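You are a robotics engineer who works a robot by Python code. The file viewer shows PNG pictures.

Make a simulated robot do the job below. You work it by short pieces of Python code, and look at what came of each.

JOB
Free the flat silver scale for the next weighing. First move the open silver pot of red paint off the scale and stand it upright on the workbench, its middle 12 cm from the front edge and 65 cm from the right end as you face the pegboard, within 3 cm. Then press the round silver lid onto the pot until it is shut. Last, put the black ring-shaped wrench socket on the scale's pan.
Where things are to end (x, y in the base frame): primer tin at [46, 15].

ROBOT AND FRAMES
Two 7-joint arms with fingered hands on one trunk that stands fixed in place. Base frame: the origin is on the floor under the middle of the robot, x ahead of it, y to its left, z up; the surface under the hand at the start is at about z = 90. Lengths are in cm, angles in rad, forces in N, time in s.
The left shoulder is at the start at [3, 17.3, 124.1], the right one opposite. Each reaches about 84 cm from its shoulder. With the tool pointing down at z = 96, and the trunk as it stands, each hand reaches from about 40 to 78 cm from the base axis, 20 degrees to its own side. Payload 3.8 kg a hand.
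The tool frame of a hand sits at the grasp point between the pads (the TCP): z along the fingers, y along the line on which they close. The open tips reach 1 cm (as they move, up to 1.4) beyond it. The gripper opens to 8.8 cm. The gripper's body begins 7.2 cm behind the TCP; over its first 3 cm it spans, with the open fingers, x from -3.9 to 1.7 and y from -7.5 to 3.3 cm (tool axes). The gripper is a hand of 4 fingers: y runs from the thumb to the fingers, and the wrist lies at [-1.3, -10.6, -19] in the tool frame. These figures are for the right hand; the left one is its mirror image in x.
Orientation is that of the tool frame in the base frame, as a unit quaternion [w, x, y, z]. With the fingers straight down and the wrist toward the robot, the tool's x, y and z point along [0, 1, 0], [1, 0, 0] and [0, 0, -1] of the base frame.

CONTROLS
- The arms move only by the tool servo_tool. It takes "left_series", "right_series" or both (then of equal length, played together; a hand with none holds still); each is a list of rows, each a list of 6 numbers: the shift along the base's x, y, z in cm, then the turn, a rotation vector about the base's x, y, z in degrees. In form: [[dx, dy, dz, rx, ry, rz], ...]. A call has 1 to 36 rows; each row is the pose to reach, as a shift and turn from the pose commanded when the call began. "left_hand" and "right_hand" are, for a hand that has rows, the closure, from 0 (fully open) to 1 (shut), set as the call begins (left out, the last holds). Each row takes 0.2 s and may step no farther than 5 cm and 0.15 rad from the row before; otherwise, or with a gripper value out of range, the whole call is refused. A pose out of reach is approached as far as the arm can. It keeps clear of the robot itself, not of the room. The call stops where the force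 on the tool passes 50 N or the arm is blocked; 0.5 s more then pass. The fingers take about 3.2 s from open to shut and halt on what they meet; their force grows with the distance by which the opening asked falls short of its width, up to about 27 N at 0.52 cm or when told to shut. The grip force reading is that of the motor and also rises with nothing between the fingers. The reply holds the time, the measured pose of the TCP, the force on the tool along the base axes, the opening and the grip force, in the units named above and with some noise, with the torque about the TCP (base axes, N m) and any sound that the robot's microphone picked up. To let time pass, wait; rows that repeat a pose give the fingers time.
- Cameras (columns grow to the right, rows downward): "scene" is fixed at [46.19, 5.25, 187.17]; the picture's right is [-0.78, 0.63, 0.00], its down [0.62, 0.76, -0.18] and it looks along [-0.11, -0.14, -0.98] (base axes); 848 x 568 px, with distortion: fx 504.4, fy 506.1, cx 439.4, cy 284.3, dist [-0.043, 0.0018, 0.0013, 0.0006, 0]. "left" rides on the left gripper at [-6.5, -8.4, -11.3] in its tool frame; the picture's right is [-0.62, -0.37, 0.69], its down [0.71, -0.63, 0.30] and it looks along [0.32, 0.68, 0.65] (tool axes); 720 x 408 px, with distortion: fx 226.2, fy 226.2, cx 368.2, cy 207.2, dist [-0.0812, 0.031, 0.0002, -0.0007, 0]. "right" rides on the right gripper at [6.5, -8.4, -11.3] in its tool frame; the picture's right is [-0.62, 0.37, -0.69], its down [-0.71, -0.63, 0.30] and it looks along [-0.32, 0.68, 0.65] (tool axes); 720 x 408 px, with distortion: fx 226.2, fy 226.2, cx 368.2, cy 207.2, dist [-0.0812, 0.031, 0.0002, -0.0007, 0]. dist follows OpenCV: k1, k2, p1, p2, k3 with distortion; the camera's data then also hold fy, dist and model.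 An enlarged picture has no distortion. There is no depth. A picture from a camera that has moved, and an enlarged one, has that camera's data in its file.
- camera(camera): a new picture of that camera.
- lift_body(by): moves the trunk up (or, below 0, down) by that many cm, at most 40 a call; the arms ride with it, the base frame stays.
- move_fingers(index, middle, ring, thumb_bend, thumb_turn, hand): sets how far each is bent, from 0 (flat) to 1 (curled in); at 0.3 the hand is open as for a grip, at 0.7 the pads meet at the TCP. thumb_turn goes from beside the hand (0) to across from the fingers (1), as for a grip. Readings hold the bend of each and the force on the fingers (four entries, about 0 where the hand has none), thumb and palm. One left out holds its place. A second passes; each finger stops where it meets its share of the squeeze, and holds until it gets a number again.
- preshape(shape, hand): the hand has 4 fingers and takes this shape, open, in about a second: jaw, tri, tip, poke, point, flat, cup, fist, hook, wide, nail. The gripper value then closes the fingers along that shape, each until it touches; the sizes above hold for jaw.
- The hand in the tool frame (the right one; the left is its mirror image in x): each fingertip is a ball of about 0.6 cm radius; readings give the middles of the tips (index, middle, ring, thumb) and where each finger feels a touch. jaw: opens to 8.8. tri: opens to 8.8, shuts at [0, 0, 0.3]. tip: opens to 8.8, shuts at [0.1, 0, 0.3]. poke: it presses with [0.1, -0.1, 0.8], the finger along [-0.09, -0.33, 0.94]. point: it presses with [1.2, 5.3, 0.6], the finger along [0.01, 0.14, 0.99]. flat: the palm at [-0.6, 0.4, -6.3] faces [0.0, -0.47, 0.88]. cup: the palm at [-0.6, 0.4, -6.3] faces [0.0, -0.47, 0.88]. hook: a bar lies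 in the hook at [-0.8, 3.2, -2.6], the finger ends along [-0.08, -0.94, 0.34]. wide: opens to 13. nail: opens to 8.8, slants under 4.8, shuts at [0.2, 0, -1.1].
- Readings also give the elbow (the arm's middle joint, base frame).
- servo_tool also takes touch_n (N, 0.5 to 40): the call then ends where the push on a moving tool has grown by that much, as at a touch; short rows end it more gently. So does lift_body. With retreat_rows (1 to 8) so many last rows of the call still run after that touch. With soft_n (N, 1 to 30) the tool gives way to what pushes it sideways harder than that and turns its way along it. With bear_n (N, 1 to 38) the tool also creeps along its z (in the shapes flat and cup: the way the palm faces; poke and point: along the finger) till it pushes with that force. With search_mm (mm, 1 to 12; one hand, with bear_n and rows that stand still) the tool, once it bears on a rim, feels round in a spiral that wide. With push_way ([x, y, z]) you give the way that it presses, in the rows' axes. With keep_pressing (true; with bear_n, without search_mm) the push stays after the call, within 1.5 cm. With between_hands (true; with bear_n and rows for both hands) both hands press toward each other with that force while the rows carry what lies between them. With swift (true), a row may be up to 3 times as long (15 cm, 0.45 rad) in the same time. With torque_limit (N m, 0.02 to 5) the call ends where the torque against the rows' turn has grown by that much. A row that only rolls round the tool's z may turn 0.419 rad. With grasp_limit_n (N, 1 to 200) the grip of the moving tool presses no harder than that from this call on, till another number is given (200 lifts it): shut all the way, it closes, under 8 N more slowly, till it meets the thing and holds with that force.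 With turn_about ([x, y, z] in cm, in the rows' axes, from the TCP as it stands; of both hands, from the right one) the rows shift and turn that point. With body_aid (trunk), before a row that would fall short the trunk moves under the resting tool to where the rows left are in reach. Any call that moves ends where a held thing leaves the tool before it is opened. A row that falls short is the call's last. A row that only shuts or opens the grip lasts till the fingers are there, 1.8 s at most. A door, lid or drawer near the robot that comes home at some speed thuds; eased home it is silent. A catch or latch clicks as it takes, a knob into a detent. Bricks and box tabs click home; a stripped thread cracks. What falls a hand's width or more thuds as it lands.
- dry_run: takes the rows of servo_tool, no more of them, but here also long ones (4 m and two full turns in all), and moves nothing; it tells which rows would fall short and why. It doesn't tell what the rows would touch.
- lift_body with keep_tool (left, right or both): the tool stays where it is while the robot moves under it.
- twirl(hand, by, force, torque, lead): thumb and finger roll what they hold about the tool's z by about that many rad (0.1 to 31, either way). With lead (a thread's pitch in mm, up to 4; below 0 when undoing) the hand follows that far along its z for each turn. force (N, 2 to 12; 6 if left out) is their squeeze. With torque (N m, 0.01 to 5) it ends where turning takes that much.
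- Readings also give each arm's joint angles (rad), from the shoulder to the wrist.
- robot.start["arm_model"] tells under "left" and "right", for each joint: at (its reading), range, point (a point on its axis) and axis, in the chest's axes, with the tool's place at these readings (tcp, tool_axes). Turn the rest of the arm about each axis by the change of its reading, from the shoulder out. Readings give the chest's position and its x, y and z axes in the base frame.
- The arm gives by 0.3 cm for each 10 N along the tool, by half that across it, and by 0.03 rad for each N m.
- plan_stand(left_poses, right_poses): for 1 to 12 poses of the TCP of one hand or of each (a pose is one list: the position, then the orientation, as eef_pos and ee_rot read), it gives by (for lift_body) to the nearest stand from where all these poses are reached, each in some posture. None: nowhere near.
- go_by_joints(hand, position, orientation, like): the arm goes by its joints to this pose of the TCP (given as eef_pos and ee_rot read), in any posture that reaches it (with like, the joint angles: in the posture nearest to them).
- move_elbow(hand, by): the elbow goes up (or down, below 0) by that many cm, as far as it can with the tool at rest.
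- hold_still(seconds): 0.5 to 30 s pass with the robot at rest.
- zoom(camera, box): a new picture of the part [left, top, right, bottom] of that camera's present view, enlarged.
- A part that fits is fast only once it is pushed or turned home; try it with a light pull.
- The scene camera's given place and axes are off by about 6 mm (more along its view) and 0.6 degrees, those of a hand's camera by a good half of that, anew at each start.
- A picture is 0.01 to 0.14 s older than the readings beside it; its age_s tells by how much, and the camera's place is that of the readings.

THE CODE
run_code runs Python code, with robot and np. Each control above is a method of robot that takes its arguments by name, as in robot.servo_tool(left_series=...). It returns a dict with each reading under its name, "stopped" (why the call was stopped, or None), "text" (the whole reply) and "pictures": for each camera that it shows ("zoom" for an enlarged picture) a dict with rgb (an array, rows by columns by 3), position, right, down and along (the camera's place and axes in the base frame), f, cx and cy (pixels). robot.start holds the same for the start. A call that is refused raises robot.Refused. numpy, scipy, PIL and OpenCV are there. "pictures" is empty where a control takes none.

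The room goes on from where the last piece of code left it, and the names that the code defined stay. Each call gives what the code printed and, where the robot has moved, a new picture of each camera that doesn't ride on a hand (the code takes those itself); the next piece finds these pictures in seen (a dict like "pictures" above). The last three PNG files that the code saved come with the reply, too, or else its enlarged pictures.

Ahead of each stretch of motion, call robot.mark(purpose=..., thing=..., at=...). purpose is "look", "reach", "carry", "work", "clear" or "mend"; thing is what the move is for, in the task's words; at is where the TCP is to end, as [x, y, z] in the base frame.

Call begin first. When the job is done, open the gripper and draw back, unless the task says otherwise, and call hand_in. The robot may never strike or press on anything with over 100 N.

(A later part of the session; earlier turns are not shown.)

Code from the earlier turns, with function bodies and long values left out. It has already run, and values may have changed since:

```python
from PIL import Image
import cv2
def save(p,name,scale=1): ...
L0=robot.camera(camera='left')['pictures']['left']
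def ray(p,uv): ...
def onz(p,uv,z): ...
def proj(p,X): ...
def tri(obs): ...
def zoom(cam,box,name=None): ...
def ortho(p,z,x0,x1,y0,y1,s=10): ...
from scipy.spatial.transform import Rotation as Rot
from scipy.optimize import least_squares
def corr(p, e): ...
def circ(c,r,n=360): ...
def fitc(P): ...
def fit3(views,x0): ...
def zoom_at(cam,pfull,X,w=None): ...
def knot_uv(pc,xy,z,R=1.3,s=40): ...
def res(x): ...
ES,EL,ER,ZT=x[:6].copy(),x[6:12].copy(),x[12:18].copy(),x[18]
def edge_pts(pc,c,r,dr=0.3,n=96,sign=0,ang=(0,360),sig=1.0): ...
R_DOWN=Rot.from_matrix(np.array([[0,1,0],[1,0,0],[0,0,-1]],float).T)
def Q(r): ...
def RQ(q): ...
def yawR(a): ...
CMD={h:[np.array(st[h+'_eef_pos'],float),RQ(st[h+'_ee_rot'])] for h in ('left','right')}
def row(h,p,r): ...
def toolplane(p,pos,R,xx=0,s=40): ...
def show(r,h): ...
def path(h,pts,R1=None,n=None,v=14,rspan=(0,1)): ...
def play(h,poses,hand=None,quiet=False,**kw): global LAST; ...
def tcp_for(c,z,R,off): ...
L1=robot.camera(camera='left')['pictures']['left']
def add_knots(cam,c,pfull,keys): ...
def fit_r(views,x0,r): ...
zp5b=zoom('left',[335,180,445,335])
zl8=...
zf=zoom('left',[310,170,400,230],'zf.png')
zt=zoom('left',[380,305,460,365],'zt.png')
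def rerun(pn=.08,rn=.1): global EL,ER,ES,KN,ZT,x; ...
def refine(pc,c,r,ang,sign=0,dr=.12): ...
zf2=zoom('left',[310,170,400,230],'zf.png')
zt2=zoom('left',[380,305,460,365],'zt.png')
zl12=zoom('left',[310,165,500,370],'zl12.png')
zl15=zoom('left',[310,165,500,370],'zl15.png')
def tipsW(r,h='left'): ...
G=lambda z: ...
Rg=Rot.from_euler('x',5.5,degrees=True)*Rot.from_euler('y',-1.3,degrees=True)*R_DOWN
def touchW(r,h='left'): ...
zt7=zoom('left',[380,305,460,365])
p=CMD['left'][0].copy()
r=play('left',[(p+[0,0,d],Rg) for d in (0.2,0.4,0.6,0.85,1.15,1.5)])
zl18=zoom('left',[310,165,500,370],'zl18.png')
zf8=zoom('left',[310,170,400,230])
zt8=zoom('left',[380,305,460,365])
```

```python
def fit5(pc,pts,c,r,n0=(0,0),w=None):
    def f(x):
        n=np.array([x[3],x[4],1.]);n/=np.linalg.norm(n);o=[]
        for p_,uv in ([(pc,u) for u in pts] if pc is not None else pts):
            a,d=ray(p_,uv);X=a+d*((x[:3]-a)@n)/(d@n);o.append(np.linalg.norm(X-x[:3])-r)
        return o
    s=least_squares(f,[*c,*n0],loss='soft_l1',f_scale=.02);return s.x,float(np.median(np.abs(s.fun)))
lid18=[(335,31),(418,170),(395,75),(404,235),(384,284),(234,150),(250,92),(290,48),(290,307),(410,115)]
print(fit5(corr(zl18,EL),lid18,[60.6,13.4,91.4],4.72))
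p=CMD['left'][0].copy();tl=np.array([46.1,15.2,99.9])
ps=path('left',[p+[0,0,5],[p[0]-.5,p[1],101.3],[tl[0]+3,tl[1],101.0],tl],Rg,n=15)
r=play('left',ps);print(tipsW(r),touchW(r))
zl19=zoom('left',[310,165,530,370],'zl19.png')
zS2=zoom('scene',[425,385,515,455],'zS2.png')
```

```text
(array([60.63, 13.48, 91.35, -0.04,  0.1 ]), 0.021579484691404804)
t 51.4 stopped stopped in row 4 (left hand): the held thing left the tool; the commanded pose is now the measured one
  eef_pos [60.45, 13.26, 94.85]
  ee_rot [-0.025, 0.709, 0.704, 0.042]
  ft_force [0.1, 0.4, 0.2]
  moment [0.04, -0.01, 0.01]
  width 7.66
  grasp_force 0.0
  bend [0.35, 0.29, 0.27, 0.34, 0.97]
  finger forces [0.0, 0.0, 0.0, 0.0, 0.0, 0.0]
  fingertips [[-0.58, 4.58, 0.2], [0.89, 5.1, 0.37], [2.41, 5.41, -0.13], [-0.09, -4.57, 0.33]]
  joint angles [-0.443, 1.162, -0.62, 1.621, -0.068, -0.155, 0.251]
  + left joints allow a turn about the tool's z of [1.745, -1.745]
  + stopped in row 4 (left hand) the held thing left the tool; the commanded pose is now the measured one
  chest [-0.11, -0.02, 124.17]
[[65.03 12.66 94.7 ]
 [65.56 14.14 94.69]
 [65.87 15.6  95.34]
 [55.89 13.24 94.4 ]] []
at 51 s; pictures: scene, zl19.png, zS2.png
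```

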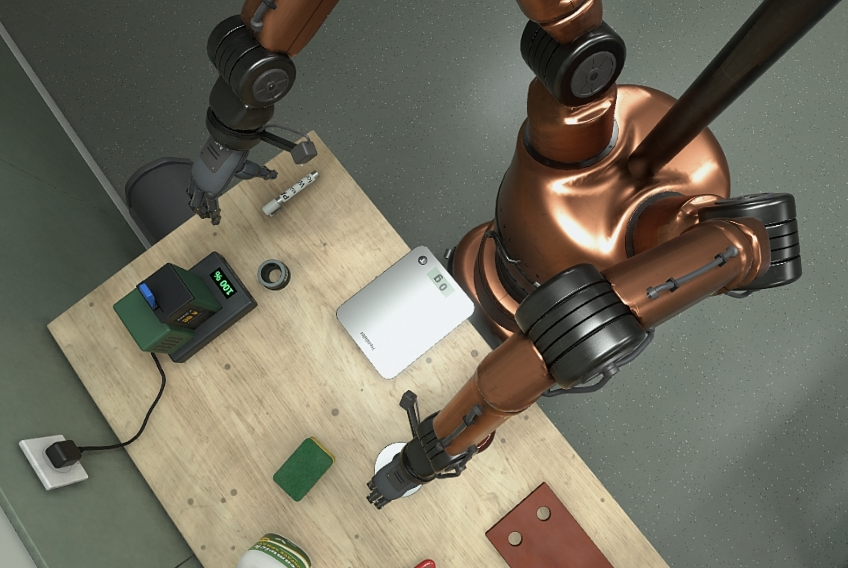

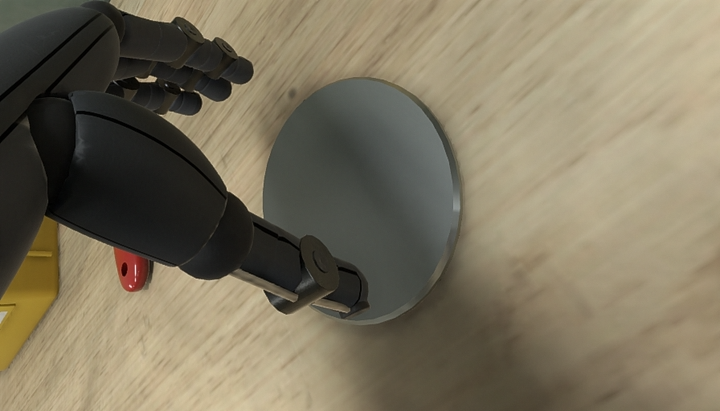

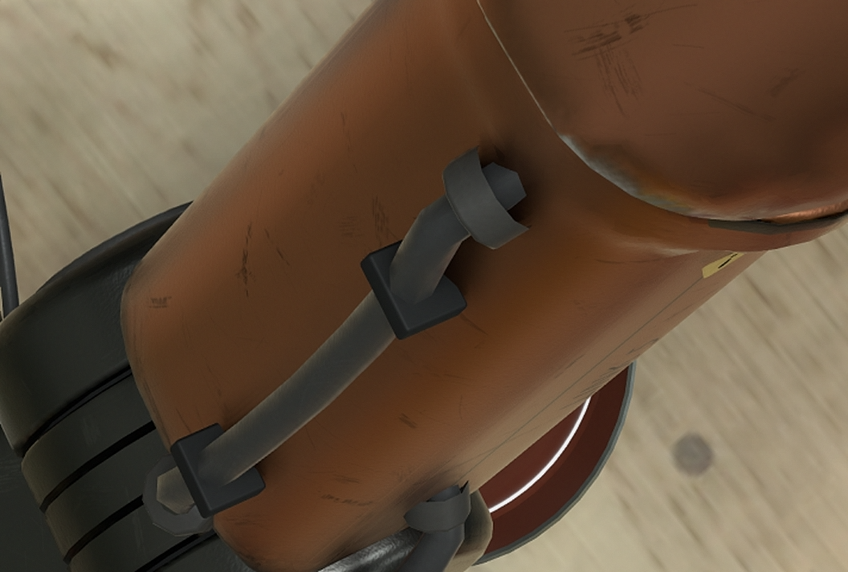

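```python
lid19=[(358,79),(452,200),(425,115),(432,272),(365,320),(263,185),(280,125),(315,92)]
pc=corr(zl19,EL);f=fit_r([(pc,lid19)],[60,13,91],4.72);print(f,refine(pc,f[0],4.72,(190,400))[:2])
# camera in the tool frame
CT=dict(position=np.array([-6.5,-8.47,-11.27]),right=np.array([-0.6198,-0.3681,0.6931]),down=np.array([0.7148,-0.6292,0.3052]),along=np.array([0.3236,0.6846,0.6532]))
def intool(z): q=dict(z);q.update(CT);return corr(q,EL)
def onx(z,uv,xx): o,d=ray(intool(z),uv);return o+d*(xx-o[0])/d[0]
data=[('w-7.1',L1,(803/2,648/2),(-7.1,-1.19)),('w-6.0',zl8,(346,315),(-6.02,-.42)),('w-5.8',zl15,(359,305),(-5.8,-.27)),('w-5.65',zt,(265,102),(-5.66,-.19)),('w-5.25',zt2,(246,66),(-5.25,.06)),('w-5.3b',zt7,(257,42),(-5.3,0)),('j-5',L0,(805/2,601/2),(-5,.07)),('w-4.87',zl12,(350,260),(-4.87,.15)),('m-4.57',zl19,(321,258),(-4.57,.25))]
for hw in (.6,.7,.8):
    print(hw)
    for n,z,uv,tip in data:
        h=onx(z,uv,-hw);d=np.array(tip)-h[1:];print('  ',n,h[1:],round(np.linalg.norm(d),2),'inward slant',round(np.degrees(np.arctan2(d[0],d[1])),1))
for n,z,uv,tip in [('idx5.65',zf,(313,72),(-.52,5.66,-.17)),('idx4.98',zf2,(357,124),(-.5,4.98,.14)),('idx lifted',zf8,(336,100),(-.57,5.1,.09)),('idx4.58',zl19,(226,49),(-.55,4.58,.2))]:
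    h=onx(z,uv,tip[0]-.7);d=np.array(tip[1:])-h[1:];print(n,h,np.linalg.norm(d),np.degrees(np.arctan2(-d[0],d[1])))
```

```text
(array([60.47, 13.96, 90.58]), 0.05580866525726711) (array([60.5 , 13.9 , 90.52]), 0.03350337618284955)
0.6
   w-7.1 [-5.44 -2.37] 2.04 inward slant -54.8
   w-6.0 [-5.5  -2.56] 2.2 inward slant -13.8
   w-5.8 [-5.29 -1.91] 1.71 inward slant -17.3
   w-5.65 [-5.28 -1.89] 1.74 inward slant -12.6
   w-5.25 [-5.02 -1.9 ] 1.98 inward slant -6.7
   w-5.3b [-4.84 -1.62] 1.69 inward slant -15.9
   j-5 [-4.27 -1.38] 1.63 inward slant -26.8
   w-4.87 [-4.14 -1.34] 1.66 inward slant -26.2
   m-4.57 [-4.09 -1.23] 1.56 inward slant -18.0
0.7
   w-7.1 [-5.48 -2.52] 2.09 inward slant -50.6
   w-6.0 [-5.54 -2.71] 2.34 inward slant -11.8
   w-5.8 [-5.34 -2.07] 1.85 inward slant -14.3
   w-5.65 [-5.33 -2.05] 1.89 inward slant -10.0
   w-5.25 [-5.07 -2.06] 2.13 inward slant -4.7
   w-5.3b [-4.9  -1.79] 1.83 inward slant -12.7
   j-5 [-4.34 -1.55] 1.75 inward slant -22.3
   w-4.87 [-4.21 -1.51] 1.79 inward slant -21.7
   m-4.57 [-4.16 -1.4 ] 1.71 inward slant -13.9
0.8
   w-7.1 [-5.53 -2.67] 2.16 inward slant -46.6
   w-6.0 [-5.59 -2.86] 2.48 inward slant -10.0
   w-5.8 [-5.39 -2.23] 2.0 inward slant -11.7
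   w-5.65 [-5.38 -2.21] 2.04 inward slant -7.8
   w-5.25 [-5.13 -2.22] 2.29 inward slant -3.0
   w-5.3b [-4.96 -1.95] 1.98 inward slant -10.0
   j-5 [-4.41 -1.72] 1.89 inward slant -18.4
   w-4.87 [-4.28 -1.68] 1.93 inward slant -17.9
   m-4.57 [-4.23 -1.58] 1.86 inward slant -10.5
idx5.65 [-1.22  5.48 -1.51] 1.3499336276063905 -7.691999803306488
idx4.98 [-1.2   4.71 -1.15] 1.3165441067822106 -11.613898419629505
idx lifted [-1.27  4.9  -1.44] 1.547368377258392 -7.51393099748897
idx4.58 [-1.25  4.3  -1.49] 1.7130801620276594 -9.511278543242733
at 51 s; pictures: none, as the robot has not moved
```

```python
CMD['left']=[np.array([60.45,13.26,94.85]),RQ([-0.025,0.709,0.704,0.042])]
Rg=Rot.from_euler('x',-2.4,degrees=True)*Rot.from_euler('y',-0.8,degrees=True)*R_DOWN
p=np.array([60.55,13.45,90.72])
robot.mark(purpose='mend',thing='round silver lid',at=[60.55,13.45,90.6])
r=play('left',path('left',[p+[0,0,2],p],Rg,n=8,rspan=(0,.8)),hand=0.05,grasp_limit_n=200);print(tipsW(r),touchW(r))
zl20=zoom('left',[310,165,500,380],'zl20.png')
zf9=zoom('left',[300,160,400,230]);Image.fromarray(G(zf9)).save('a.png')
pc=corr(zl20,EL);print(refine(pc,[60.5,13.9,90.52],4.72,(190,400),dr=.14)[:2])
```

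```text
t 53.1 stopped None
  eef_pos [60.75, 13.43, 90.83]
  ee_rot [0.018, 0.706, 0.708, -0.011]
  ft_force [0.5, 0.3, -0.8]
  moment [-0.04, 0.0, 0.01]
  width 12.29
  grasp_force 0.0
  bend [0.16, 0.18, 0.15, 0.0, 1.0]
  finger forces [0.1, 0.0, 0.1, 0.1, 0.0, 0.0]
  fingertips [[-0.5, 6.68, -0.88], [0.89, 6.81, -0.79], [2.32, 6.9, -1.24], [0.01, -6.81, -0.98]]
  joint angles [-0.229, 1.183, -0.428, 1.557, -0.155, -0.202, 0.25]
  + left joints allow a turn about the tool's z of [1.571, -1.745]
  chest [-0.08, -0.02, 124.17]
[[67.42 12.99 91.8 ]
 [67.55 14.37 91.65]
 [67.63 15.82 92.04]
 [53.93 13.46 91.74]] []
(array([60.24, 13.83, 90.79]), 0.017679678264774762)
at 53 s; pictures: scene, zl20.png, a.png
```

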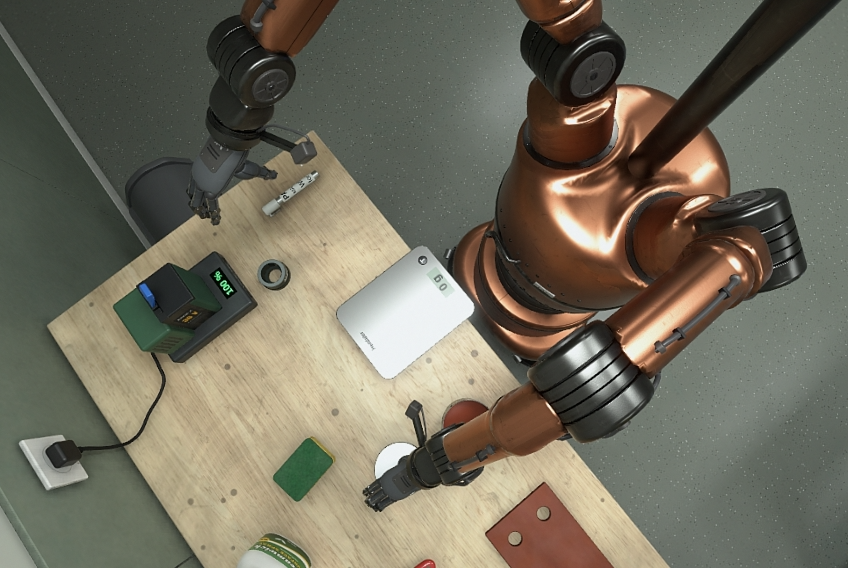

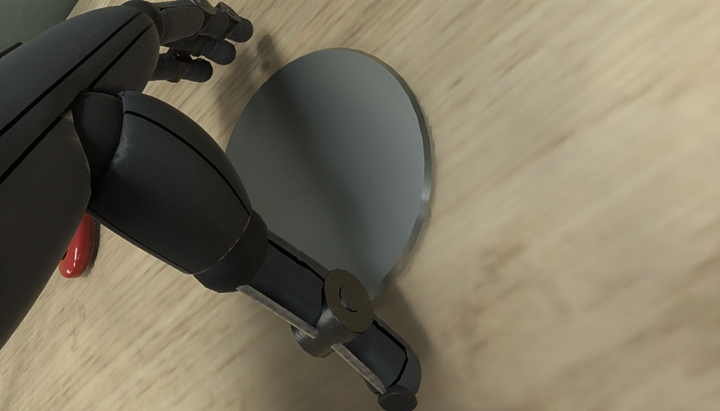

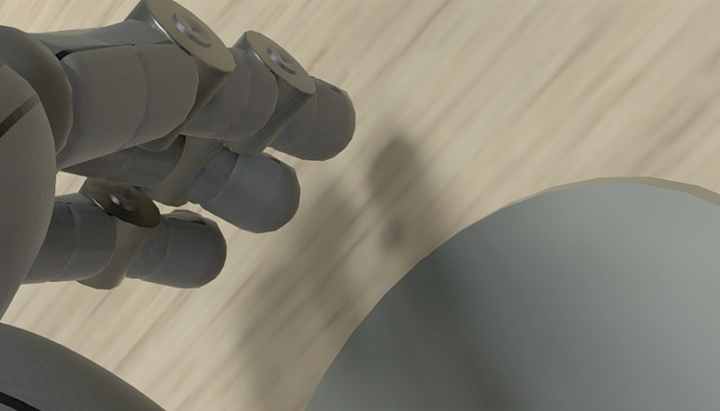

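```python
Rg=Rot.from_euler('x',-2.6,degrees=True)*Rot.from_euler('y',-2.4,degrees=True)*R_DOWN
p=np.array([60.45,13.5,90.6])
r=play('left',path('left',[p],Rg,n=3),hand=0.21,grasp_limit_n=8);print(tipsW(r),touchW(r))
r=robot.move_fingers(index=0.37,ring=0.39,hand='left');LAST=r;show(r,'left');print(tipsW(r),touchW(r))
zl21=zoom('left',[310,165,500,370],'zl21.png')
zf9=zoom('left',[310,170,400,230]);zt9=zoom('left',[380,305,460,365]);Image.fromarray(np.vstack([G(zf9),G(zt9)])).save('a.png')
```

```text
t 54.2 stopped None
  eef_pos [60.53, 13.58, 90.71]
  ee_rot [0.031, 0.706, 0.708, -0.001]
  ft_force [0.7, -0.5, -0.1]
  moment [0.0, 0.02, 0.0]
  width 10.5
  grasp_force 0.0
  bend [0.25, 0.25, 0.24, 0.02, 1.0]
  finger forces [0.1, 0.1, 0.0, 0.0, 0.1, 0.0]
  fingertips [[-0.45, 5.71, -0.24], [0.94, 5.72, -0.17], [2.32, 5.82, -0.37], [-0.02, -5.75, -0.37]]
  joint angles [-0.23, 1.183, -0.435, 1.588, -0.148, -0.269, 0.248]
  + left joints allow a turn about the tool's z of [0.524, -1.92]
  chest [-0.08, -0.0, 124.17]
[[66.23 13.16 91.21]
 [66.24 14.55 91.08]
 [66.32 15.94 91.22]
 [54.77 13.55 90.84]] []
t 55.5 stopped None
  eef_pos [60.58, 13.54, 90.72]
  ee_rot [0.031, 0.706, 0.708, -0.001]
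  ft_force [0.1, 0.6, 0.1]
  moment [0.01, 0.07, 0.03]
  width 9.1
  grasp_force 1.1
  bend [0.34, 0.25, 0.36, 0.01, 0.97]
  finger forces [0.1, 0.0, 1.2, 0.0, 1.0, 0.1]
  fingertips [[-0.59, 4.85, 0.18], [0.94, 5.72, -0.17], [2.32, 4.38, -0.02], [-0.11, -5.84, -0.26]]
  joint angles [-0.232, 1.185, -0.435, 1.587, -0.148, -0.269, 0.248]
  + left_mean force [0.04, -0.19, 0.38]
  + left_touch [None, None, [2.31, 3.98, 0.21], [0.14, -5.35, -0.06]]
  + right_mean force [0.0, 0.14, -0.04]
  chest [-0.08, -0.01, 124.17]
[[65.43 12.96 90.77]
 [66.29 14.51 91.09]
 [64.95 15.88 90.82]
 [54.73 13.42 90.74]] [None, None, [64.56, 15.85, 90.57], [55.23, 13.66, 90.55]]
at 55 s; pictures: scene, zl21.png, a.png
```

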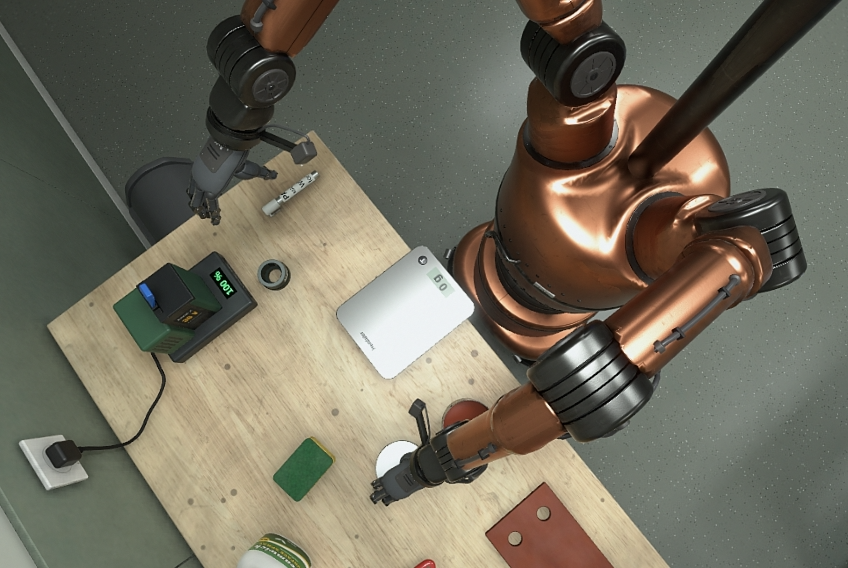

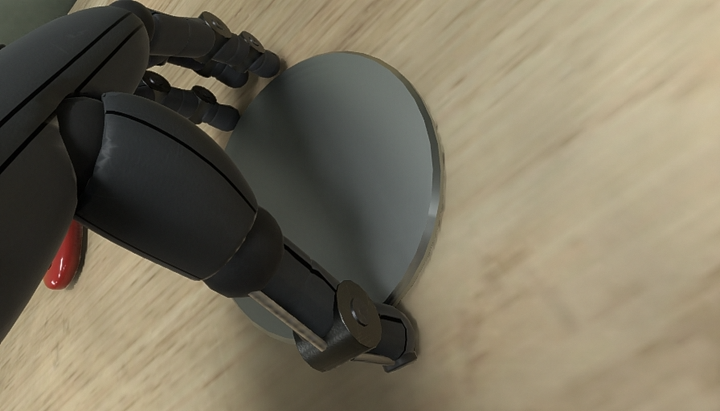

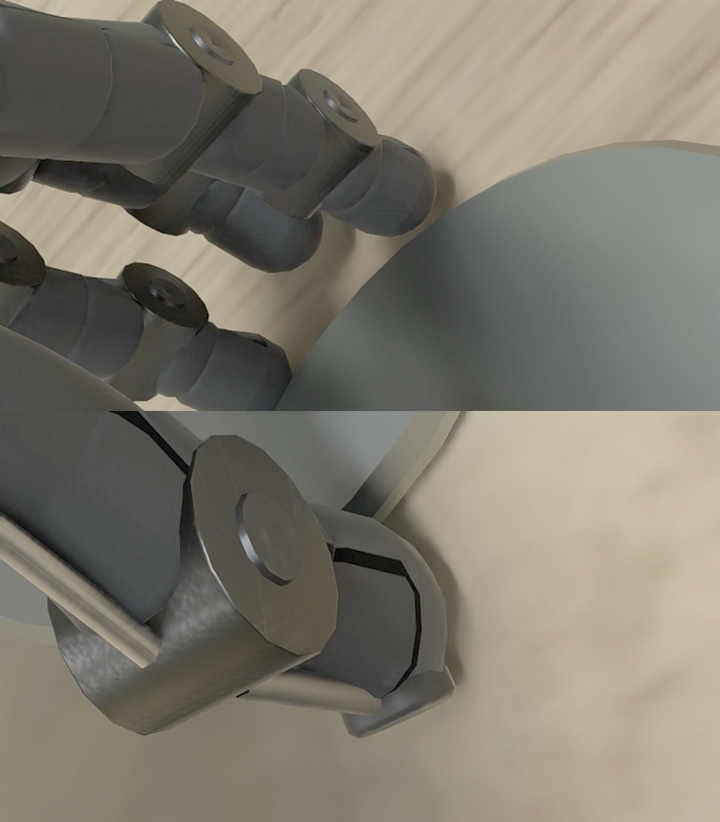

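```python
p=np.array([60.45,13.5,89.75])
r=play('left',path('left',[p],n=3),grasp_limit_n=14);print(tipsW(r),touchW(r))
r=robot.move_fingers(index=0.39,ring=0.39,hand='left');LAST=r;show(r,'left');print(tipsW(r),touchW(r))
zl22=zoom('left',[310,165,500,370],'zl22.png')
zf9=zoom('left',[310,170,400,230]);zt9=zoom('left',[380,305,460,365]);Image.fromarray(np.vstack([G(zf9),G(zt9)])).save('a.png')
```

```text
t 57.2 stopped stopped in row 3 (left hand): the held thing left the tool; the commanded pose is now the measured one
  eef_pos [60.97, 13.45, 90.58]
  ee_rot [0.038, 0.705, 0.708, 0.004]
  ft_force [0.8, 0.5, 2.7]
  moment [0.04, 0.05, -0.01]
  width 8.86
  grasp_force 4.7
  bend [0.36, 0.25, 0.39, 0.0, 0.96]
  finger forces [1.4, 0.1, 3.4, 0.0, 4.6, 0.0]
  fingertips [[-0.61, 4.24, 0.37], [0.94, 5.72, -0.17], [2.27, 4.02, 0.1], [-0.12, -6.06, -0.44]]
  joint angles [-0.23, 1.192, -0.436, 1.58, -0.143, -0.283, 0.246]
  + left_touch [[-0.5, 4.01, 0.6], None, [2.16, 3.79, 0.24], [0.04, -5.56, -0.24]]
  + left joints allow a turn about the tool's z of [0.524, -1.92]
  + stopped in row 3 (left hand) the held thing left the tool; the commanded pose is now the measured one
  chest [-0.12, -0.01, 124.16]
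[[65.23 12.85 90.49]
 [66.67 14.43 91.04]
 [64.98 15.74 90.61]
 [54.89 13.32 90.67]] [[65.01, 12.94, 90.24], None, [64.76, 15.62, 90.46], [55.41, 13.47, 90.49]]
t 58.5 stopped None
  eef_pos [60.85, 13.53, 90.44]
  ee_rot [0.036, 0.705, 0.708, 0.004]
  ft_force [1.2, 0.2, 3.0]
  moment [0.0, 0.08, 0.01]
  width 8.86
  grasp_force 3.8
  bend [0.36, 0.25, 0.37, 0.0, 0.96]
  finger forces [3.1, 0.0, 0.3, 0.1, 3.5, 0.1]
  fingertips [[-0.56, 4.37, 0.33], [0.94, 5.72, -0.17], [2.46, 4.18, 0.05], [-0.09, -5.96, -0.29]]
  joint angles [-0.23, 1.192, -0.436, 1.58, -0.143, -0.283, 0.248]
  + left_mean force [0.03, -0.22, 2.62]
  + left_touch [[-0.48, 4.11, 0.4], None, [2.3, 3.73, 0.24], [-0.04, -5.61, -0.14]]
  + right_mean force [0.0, 0.05, 0.08]
  chest [-0.11, -0.02, 124.17]
[[65.23 12.98 90.38]
 [66.55 14.51 90.89]
 [65.02 16.01 90.51]
 [54.88 13.42 90.4 ]] [[64.98, 13.06, 90.29], None, [64.58, 15.84, 90.31], [55.24, 13.47, 90.26]]
at 58 s; pictures: scene, zl22.png, a.png
```

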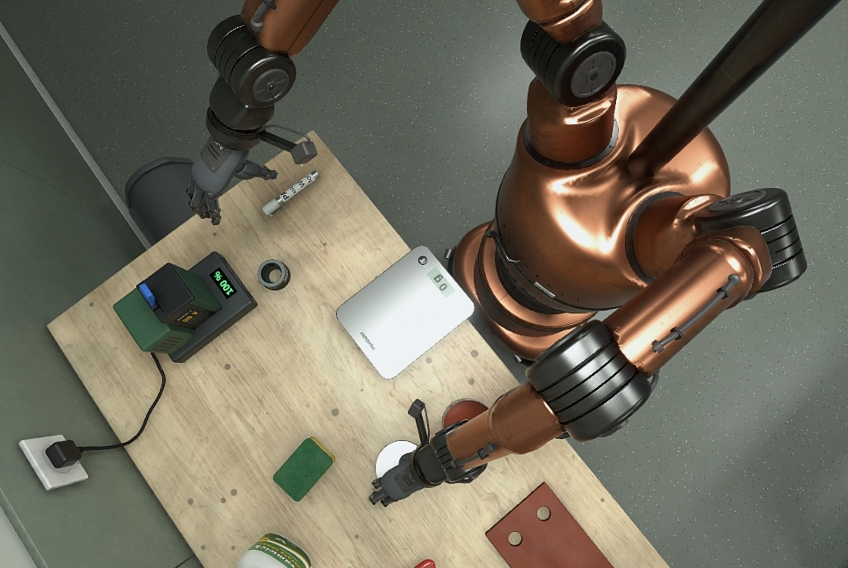

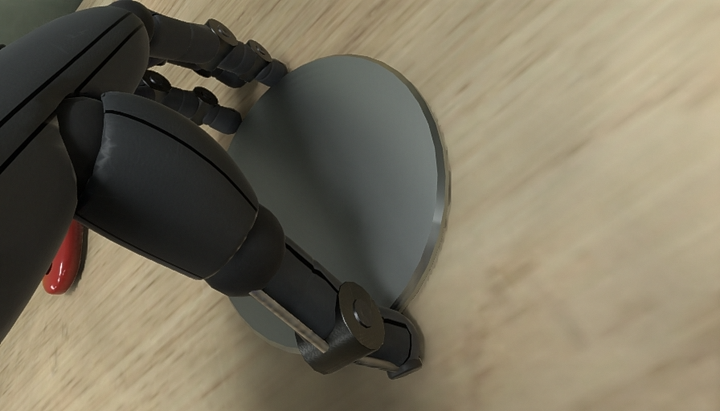

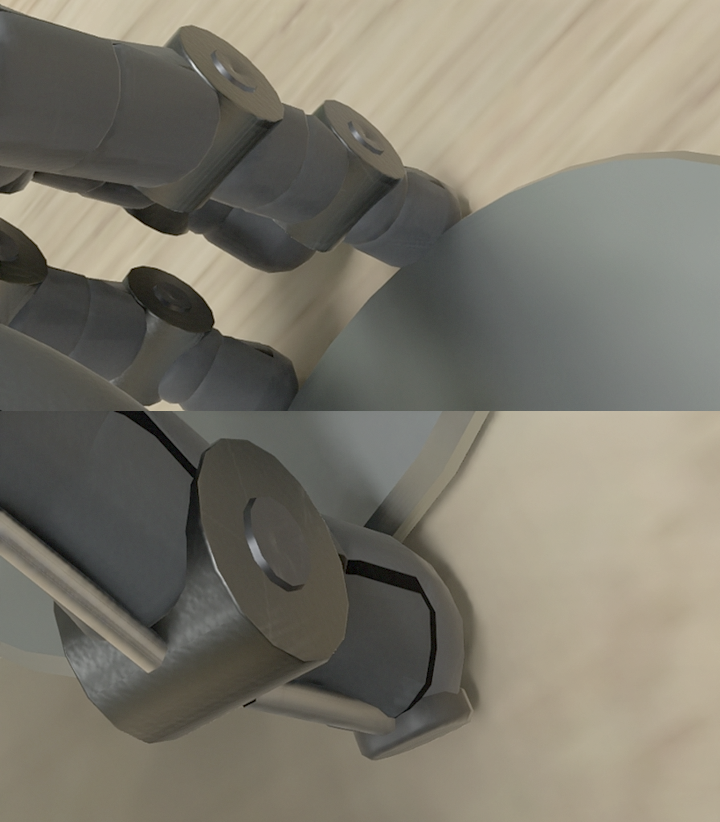

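```python
CMD['left']=[np.array([60.92,13.48,90.52]),RQ([0.037,0.705,0.708,0.004])]
print(np.degrees((CMD['left'][1]*R_DOWN.inv()).as_rotvec()))
Rg=Rot.from_euler('x',-1.7,degrees=True)*CMD['left'][1]
p=np.array([60.85,13.48,89.9])
r=play('left',path('left',[p],Rg,n=3));print(tipsW(r),touchW(r))
zf9=zoom('left',[310,170,400,230]);zt9=zoom('left',[380,305,460,365]);Image.fromarray(np.vstack([G(zf9),G(zt9)])).save('a.png')
```

```text
[-2.67 -3.32  0.24]
t 59.6 stopped None
  eef_pos [60.86, 13.51, 90.42]
  ee_rot [0.048, 0.704, 0.709, -0.002]
  ft_force [-1.8, 0.7, 14.2]
  moment [0.24, -0.07, 0.04]
  width 8.85
  grasp_force 9.5
  bend [0.36, 0.25, 0.38, 0.0, 0.97]
  finger forces [2.0, 0.0, 10.5, 0.0, 6.7, 0.0]
  fingertips [[-0.56, 4.37, 0.33], [0.94, 5.72, -0.17], [2.29, 4.06, 0.09], [-0.08, -5.98, -0.32]]
  joint angles [-0.201, 1.187, -0.407, 1.576, -0.162, -0.291, 0.251]
  + left_touch [[-0.37, 3.83, 0.34], None, [2.64, 4.15, 0.45], [0.08, -5.78, -0.1]]
  + left joints allow a turn about the tool's z of [0.524, -1.92]
  chest [-0.12, -0.03, 124.13]
[[65.24 12.97 90.41]
 [66.55 14.51 90.89]
 [64.91 15.83 90.43]
 [54.87 13.4  90.36]] [[64.71, 13.15, 90.36], None, [65.02, 16.15, 90.05], [55.09, 13.54, 90.14]]
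at 60 s; pictures: scene, a.png
```

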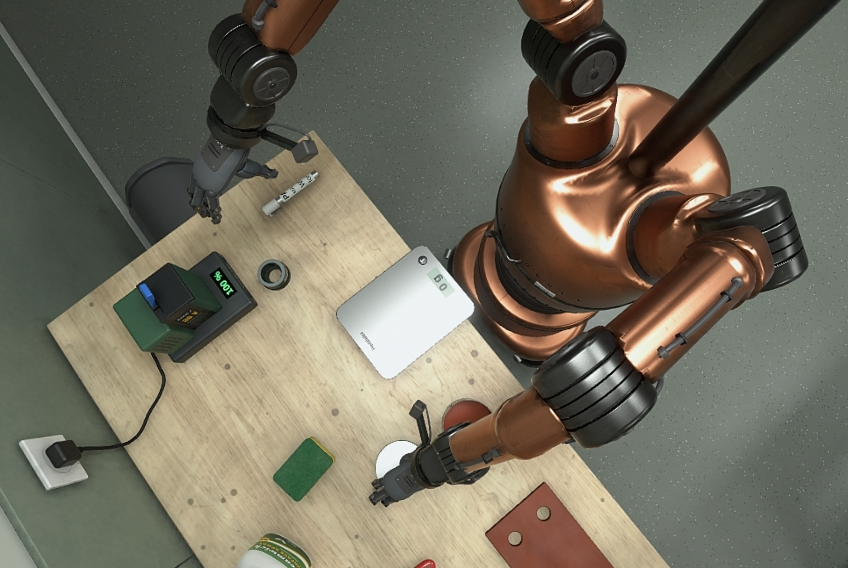

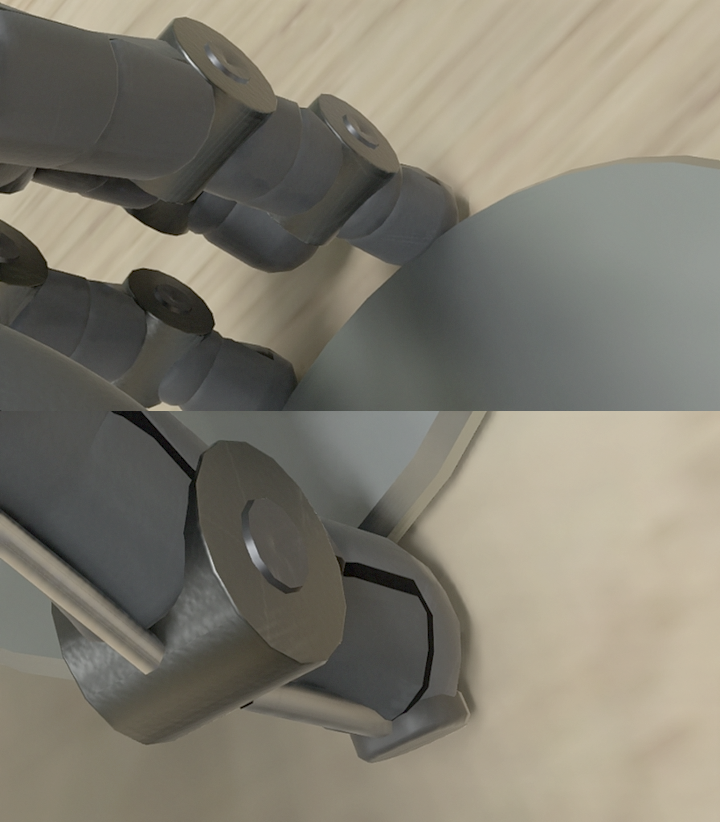

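```python
Rg=Rot.from_euler('x',0.8,degrees=True)*Rg
p=np.array([60.85,13.48,90.12])
r=play('left',[(p,Rg)]);print(tipsW(r),touchW(r))
r=robot.move_fingers(index=0.40,ring=0.43,hand='left');LAST=r;show(r,'left');print(tipsW(r),touchW(r))
zl23=zoom('left',[310,165,500,370],'zl23.png')
zf9=zoom('left',[310,170,400,240]);zt9=zoom('left',[380,305,460,365]);Image.fromarray(np.vstack([G(zf9),G(zt9)])).save('a.png')
zS3=zoom('scene',[365,385,505,495],'zS3.png')
```

```text
t 60.2 stopped None
  eef_pos [60.89, 13.49, 90.43]
  ee_rot [0.044, 0.704, 0.709, 0.001]
  ft_force [0.8, 0.1, 10.5]
  moment [0.15, 0.01, 0.04]
  width 8.75
  grasp_force 9.3
  bend [0.37, 0.25, 0.38, 0.0, 0.97]
  finger forces [5.2, 0.0, 6.1, 0.1, 7.4, 0.1]
  fingertips [[-0.55, 4.18, 0.34], [0.94, 5.72, -0.17], [2.29, 4.11, 0.13], [-0.08, -5.98, -0.32]]
  joint angles [-0.218, 1.19, -0.424, 1.581, -0.148, -0.295, 0.248]
  + left_touch [[-0.33, 3.99, 0.28], None, [2.6, 4.24, 0.48], [-0.01, -5.74, -0.14]]
  + left joints allow a turn about the tool's z of [0.524, -1.92]
  chest [-0.06, -0.01, 123.99]
[[65.09 12.96 90.39]
 [66.58 14.49 90.9 ]
 [64.99 15.8  90.42]
 [54.9  13.38 90.37]] [[64.89, 13.18, 90.42], None, [65.14, 16.09, 90.06], [55.15, 13.44, 90.21]]
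t 61.0 stopped None
  eef_pos [60.86, 13.45, 90.47]
  ee_rot [0.044, 0.705, 0.708, 0.001]
  ft_force [0.4, -0.1, 9.4]
  moment [0.07, 0.05, -0.02]
  width 8.74
  grasp_force 9.5
  bend [0.37, 0.25, 0.39, 0.0, 0.96]
  finger forces [5.2, 0.0, 4.7, 0.1, 8.6, 0.1]
  fingertips [[-0.6, 4.19, 0.33], [0.94, 5.72, -0.17], [2.31, 4.16, -0.02], [-0.08, -5.98, -0.32]]
  joint angles [-0.213, 1.19, -0.419, 1.578, -0.154, -0.29, 0.248]
  + left_mean force [0.37, -0.37, 9.96]
  + left_touch [[-0.48, 3.88, 0.34], None, [2.57, 4.07, 0.48], [0.01, -5.74, -0.22]]
  + right_mean force [-0.3, 0.01, -0.01]
  chest [-0.05, 0.02, 123.99]
[[65.06 12.86 90.44]
 [66.56 14.43 90.95]
 [65.   15.78 90.61]
 [54.87 13.35 90.41]] [[64.75, 12.97, 90.41], None, [64.95, 16.01, 90.09], [55.12, 13.44, 90.32]]
at 61 s; pictures: scene, zl23.png, a.png, zS3.png
```

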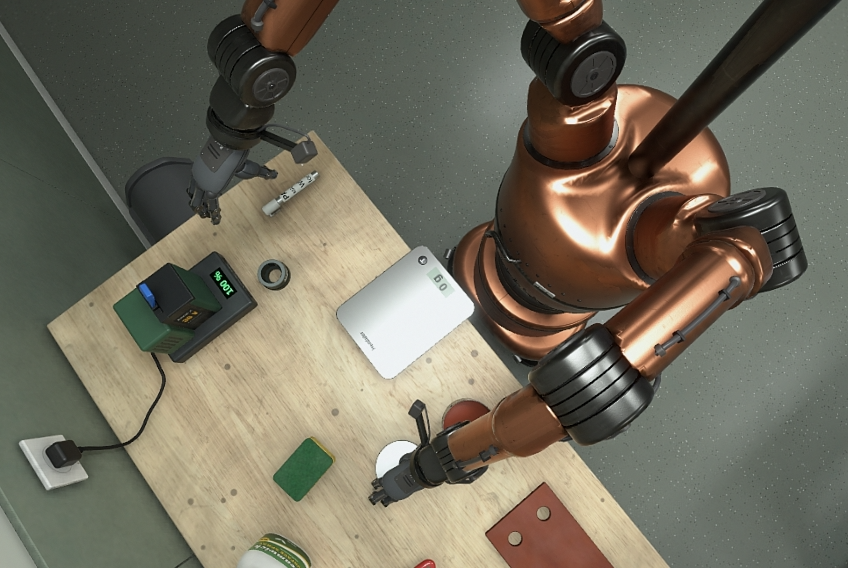

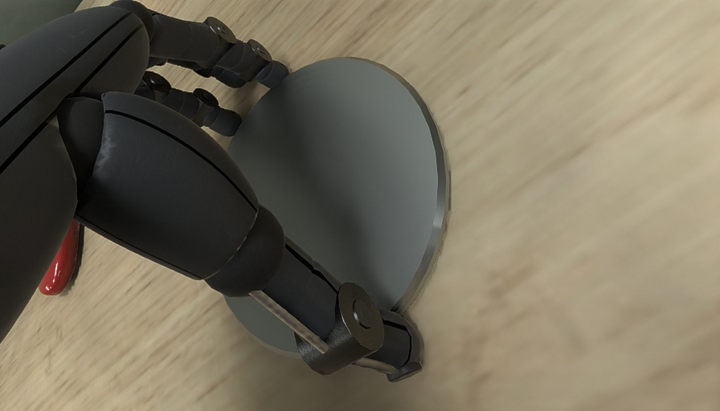

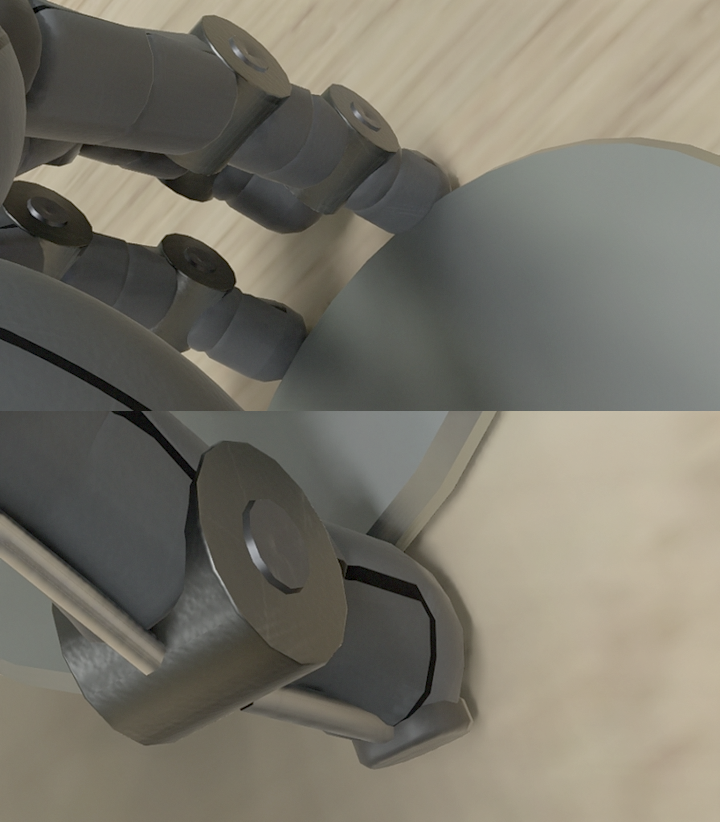

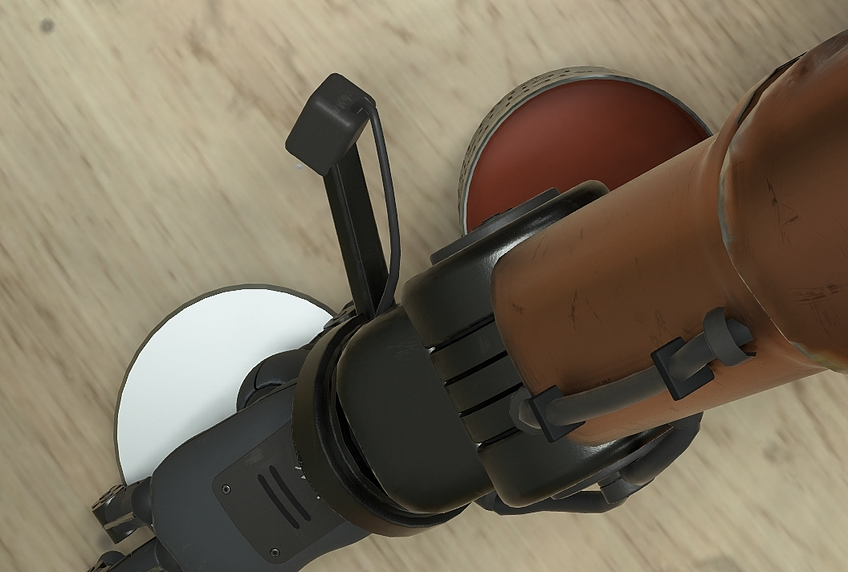

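```python
pc=corr(zS3,ES)
rimS3=[(590,75),(463,215),(500,120),(660,90),(705,132),(475,160),(545,85)]
e=edge_pts(pc,[46.05,15.25,97.5],4.5,.25,n=60,ang=(200,340),sign=1)
print('pot outer',fitc([onz(pc,uv,97.5) for uv in rimS3]),'inner',fitc([onz(pc,uv,97.5) for uv in e]))
pc2=corr(zS2,ES);rimS2=[(636,365),(622,430),(585,490),(530,540),(482,565)]
print('pot both',fitc([onz(pc,uv,97.5) for uv in rimS3]+[onz(pc2,uv,97.5) for uv in rimS2]))
e=edge_pts(pc,[60.0,13.8,90.5],4.72,.4,n=60,ang=(215,335),sign=-1)
P=np.array([onz(pc,uv,90.53) for uv in e]);print('lid S',fitc(P),least_squares(lambda x:np.linalg.norm(P[:,:2]-x,axis=1)-4.72,[60,14],loss='soft_l1',f_scale=.02).x)
lid23=[(345,58),(437,180),(412,100),(420,255),(388,305),(228,152),(255,105),(300,70),(290,341),(232,300)]
pc=corr(zl23,EL);print('lid L',fit_r([(pc,lid23)],[60,13.8,90.5],4.72),fitc([onz(pc,uv,90.53) for uv in lid23]))
pc=corr(zp5b,EL);print('pot L',refine(pc,[46.05,15.27,97.55],4.58,(190,380))[:2])
hop=[(0,0,1.2),(0,0,6.5),(-2.5,.25,10.8),(-9,.9,10.6),(-13.2,1.35,9.3),(-14,1.4,8.2),(-14,1.4,7.6)]
print(robot.dry_run(left_series=[[*h,0,0,0] for h in hop])['text'])
```

```text
pot outer (array([46.03, 15.04,  4.44]), 0.028903828140123752) inner (array([45.97, 15.26,  4.56]), 0.06822544882319379)
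pot both (array([46.06, 15.23,  4.59]), 0.05034994555566775)
lid S (array([60.18, 13.79,  4.71]), 0.004468194923309405) [60.18 13.8 ]
lid L (array([60.43, 13.9 , 90.35]), 0.03805506063150599) (array([60.3 , 13.8 ,  4.64]), 0.03727586633773556)
pot L (array([46.23, 15.22, 97.45]), 0.06705982377203998)
every row is in reach
left fingertips at the last pose, as now bent (base frame): [[51.0, 14.3, 97.6], [52.4, 15.8, 98.0], [50.8, 17.2, 97.7], [40.7, 14.8, 97.7]]
at 61 s; pictures: scene
```

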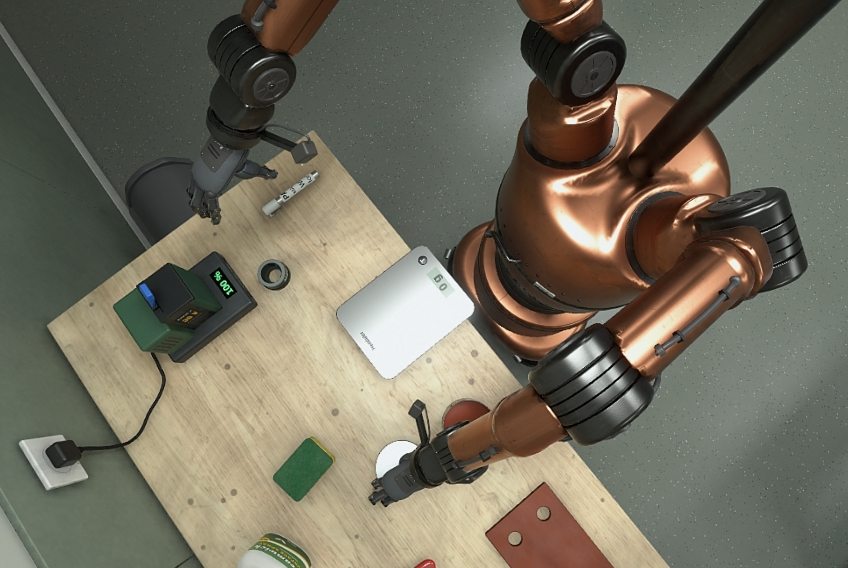

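```python
p=CMD['left'][0].copy()
hop=[(0,0,2),(-.3,0,7.5),(-3,.3,11),(-9.5,.95,10.6),(-13.5,1.37,9.3),(-14.15,1.43,8.35),(-14.15,1.43,7.7)]
robot.mark(purpose='carry',thing='round silver lid',at=[float(a) for a in p+hop[-1]])
r=play('left',[(p+h,Rg) for h in hop],swift=True);print(tipsW(r),touchW(r))
print([l for l in r['text'].split('\n') if 'sound' in l or 'heard' in l])
zl24=zoom('left',[310,165,530,370],'zl24.png')
zS4=zoom('scene',[420,385,520,460],'zS4.png')
```

```text
t 62.1 stopped stopped in row 3 (left hand): the held thing left the tool; the commanded pose is now the measured one
  eef_pos [58.36, 13.55, 100.27]
  ee_rot [0.043, 0.704, 0.709, -0.001]
  ft_force [-0.3, -0.6, 0.2]
  moment [0.01, -0.02, 0.0]
  width 8.13
  grasp_force 0.0
  bend [0.4, 0.25, 0.43, 0.0, 0.97]
  finger forces [0.1, 0.0, 0.0, 0.1, 0.0, 0.0]
  fingertips [[-0.55, 3.73, 0.35], [0.94, 5.72, -0.17], [2.32, 3.59, 0.11], [0.0, -5.84, -0.27]]
  joint angles [-0.328, 0.904, -0.461, 1.808, -0.152, -0.215, 0.22]
  + left joints allow a turn about the tool's z of [2.269, -2.443]
  + stopped in row 3 (left hand) the held thing left the tool; the commanded pose is now the measured one
  chest [0.14, -0.07, 124.01]
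[[ 62.11  13.01 100.18]
 [ 64.05  14.55 100.72]
 [ 61.94  15.89 100.23]
 [ 52.51  13.51 100.19]] []
[]
at 62 s; pictures: scene, zl24.png, zS4.png
```

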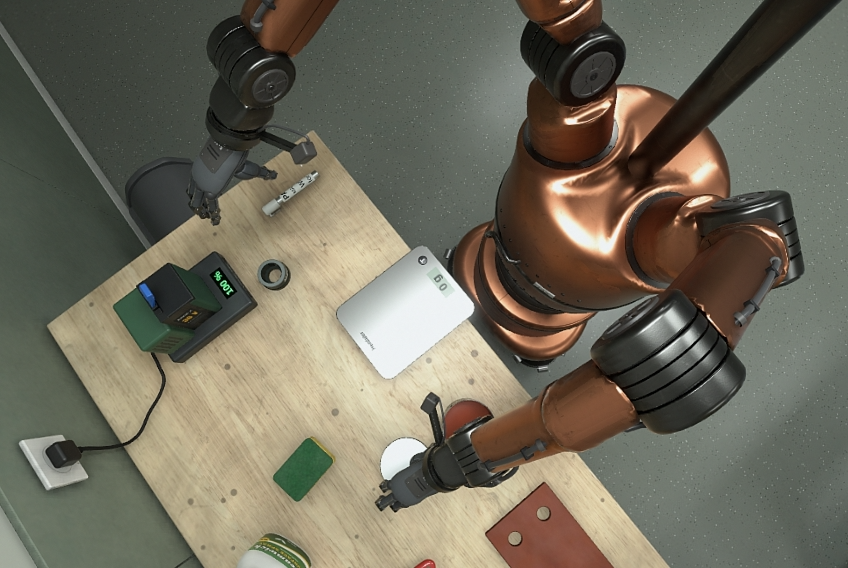

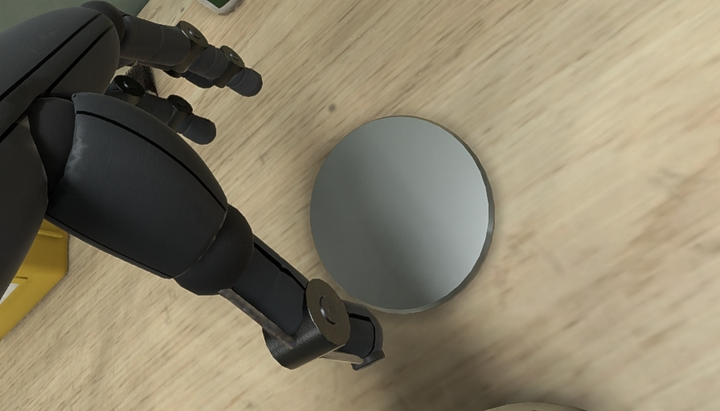

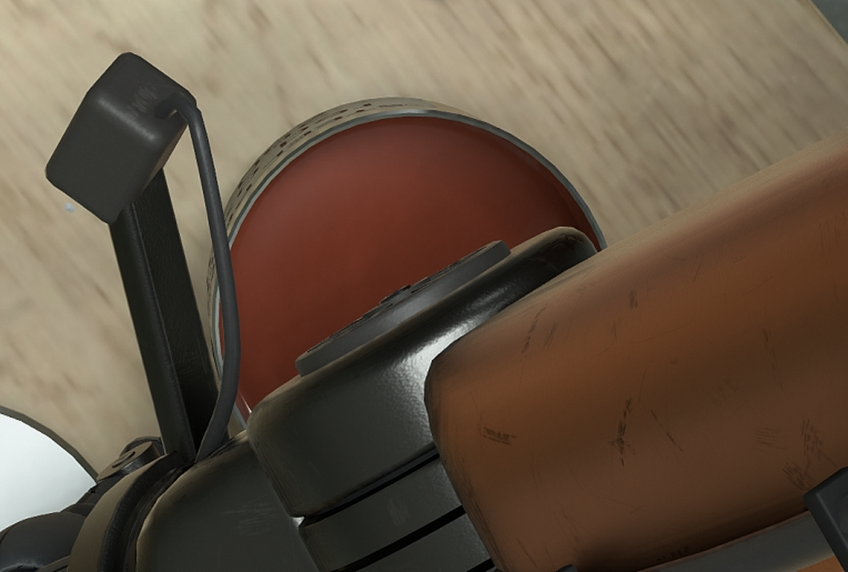

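```python
lid24=[(398,117),(489,212),(465,148),(465,277),(400,309),(310,212),(328,155),(360,127),(335,283)]
pc=corr(zl24,EL);f=fit_r([(pc,lid24)],[60,13,91],4.72);print(f,refine(pc,f[0],4.72,(190,400))[:2],fitc([onz(pc,uv,90.53) for uv in lid24]))
zS5=zoom('scene',[360,340,660,560]);pc=corr(zS5,ES)
def grid(im,x1,y1,s,step=5):
    im=im.copy()
    for X in range(int(x1),int(x1-im.shape[0]/s),-1):
        if X%step==0: v=int((x1-X)*s);cv2.line(im,(0,v),(im.shape[1],v),(0,120,255),1);cv2.putText(im,str(X),(2,v-2),0,.5,(0,0,255),1)
    for Y in range(int(y1),int(y1-im.shape[1]/s),-1):
        if Y%step==0: u=int((y1-Y)*s);cv2.line(im,(u,0),(u,im.shape[0]),(0,120,255),1);cv2.putText(im,str(Y),(u+2,14),0,.5,(0,0,255),1)
    return im
Image.fromarray(grid(ortho(pc,90.05,28,68,-2,48,20),68,48,20)).save('o.png')
for n,z,uv,tip in [('idx4.19',zf9,(367,112),(-.57,4.19,.33)),('ring4.16',zf9,(203,264),(2.3,4.14,.06)),('ring5.73',zf,(121,231),(2.3,5.73,-.41)),('ring4.79',zf2,(154,275),(2.3,4.79,.06)),('thumb',zt9,(277,131),(-.05,-5.98,-.32))]:
    for hw in (.6,.7):
        h=onx(z,uv,tip[0]-hw);d=np.array(tip[1:])-h[1:];print(n,h,round(np.linalg.norm(d),2),round(np.degrees(np.arctan2(-d[0]*np.sign(tip[1]),d[1])),1))
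CMD['left']=[np.array([58.36,13.55,100.27]),RQ([0.043,0.704,0.709,-0.001])]
def Rr(yaw=0,pitch=0,roll=0): return Rot.from_euler('ZYX',[yaw,pitch,roll],degrees=True)*R_DOWN
rows=[row('left',p,R) for p,R in [([59.3,13.3,90.6],Rr(-25,-1)),([55,24,90.6],Rr(-15,-1)),([46,25.8,90.6],Rr(0,-1)),([36.3,25.8,90.6],Rr(0,-1)),([36.8,25.8,89.6],Rr(0,-14)),([38,25,99],Rr(0,-14)),([46.5,14.7,97],Rr(0,-14))]]
print(robot.dry_run(left_series=rows)['text'])
```

```text
(array([59.34, 14.05, 90.39]), 0.034760915169765025) (array([59.33, 13.99, 90.49]), 0.0351194166840631) (array([59.27, 14.01,  4.69]), 0.03430048289166873)
idx4.19 [-1.17  4.76 -0.93] 1.39 24.3
idx4.19 [-1.27  4.51 -1.13] 1.49 12.4
ring4.16 [ 1.7   4.47 -1.65] 1.74 11.0
ring4.16 [ 1.6   4.32 -1.77] 1.84 5.5
ring5.73 [ 1.7   5.65 -2.11] 1.7 -2.8
ring5.73 [ 1.6   5.47 -2.22] 1.83 -8.1
ring4.79 [ 1.7   4.98 -1.83] 1.9 5.7
ring4.79 [ 1.6   4.81 -1.94] 2.0 0.7
thumb [-0.65 -5.51 -1.99] 1.74 -15.8
thumb [-0.75 -5.56 -2.15] 1.88 -13.1
left hand would fall short: row 6 (row 6: joint 4 at its end (1 is at the shoulder); short by 2.0 cm and 0.0 rad; another posture of the arm reaches the last pose; with body_aid the robot looks for a place from which the rows are in reach)
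left fingertips at the last pose, as now bent (base frame): [[50.2, 14.4, 97.6], [51.9, 15.8, 98.5], [49.9, 17.2, 97.8], [40.7, 14.9, 95.9]]
at 62 s; pictures: scene, o.png
```

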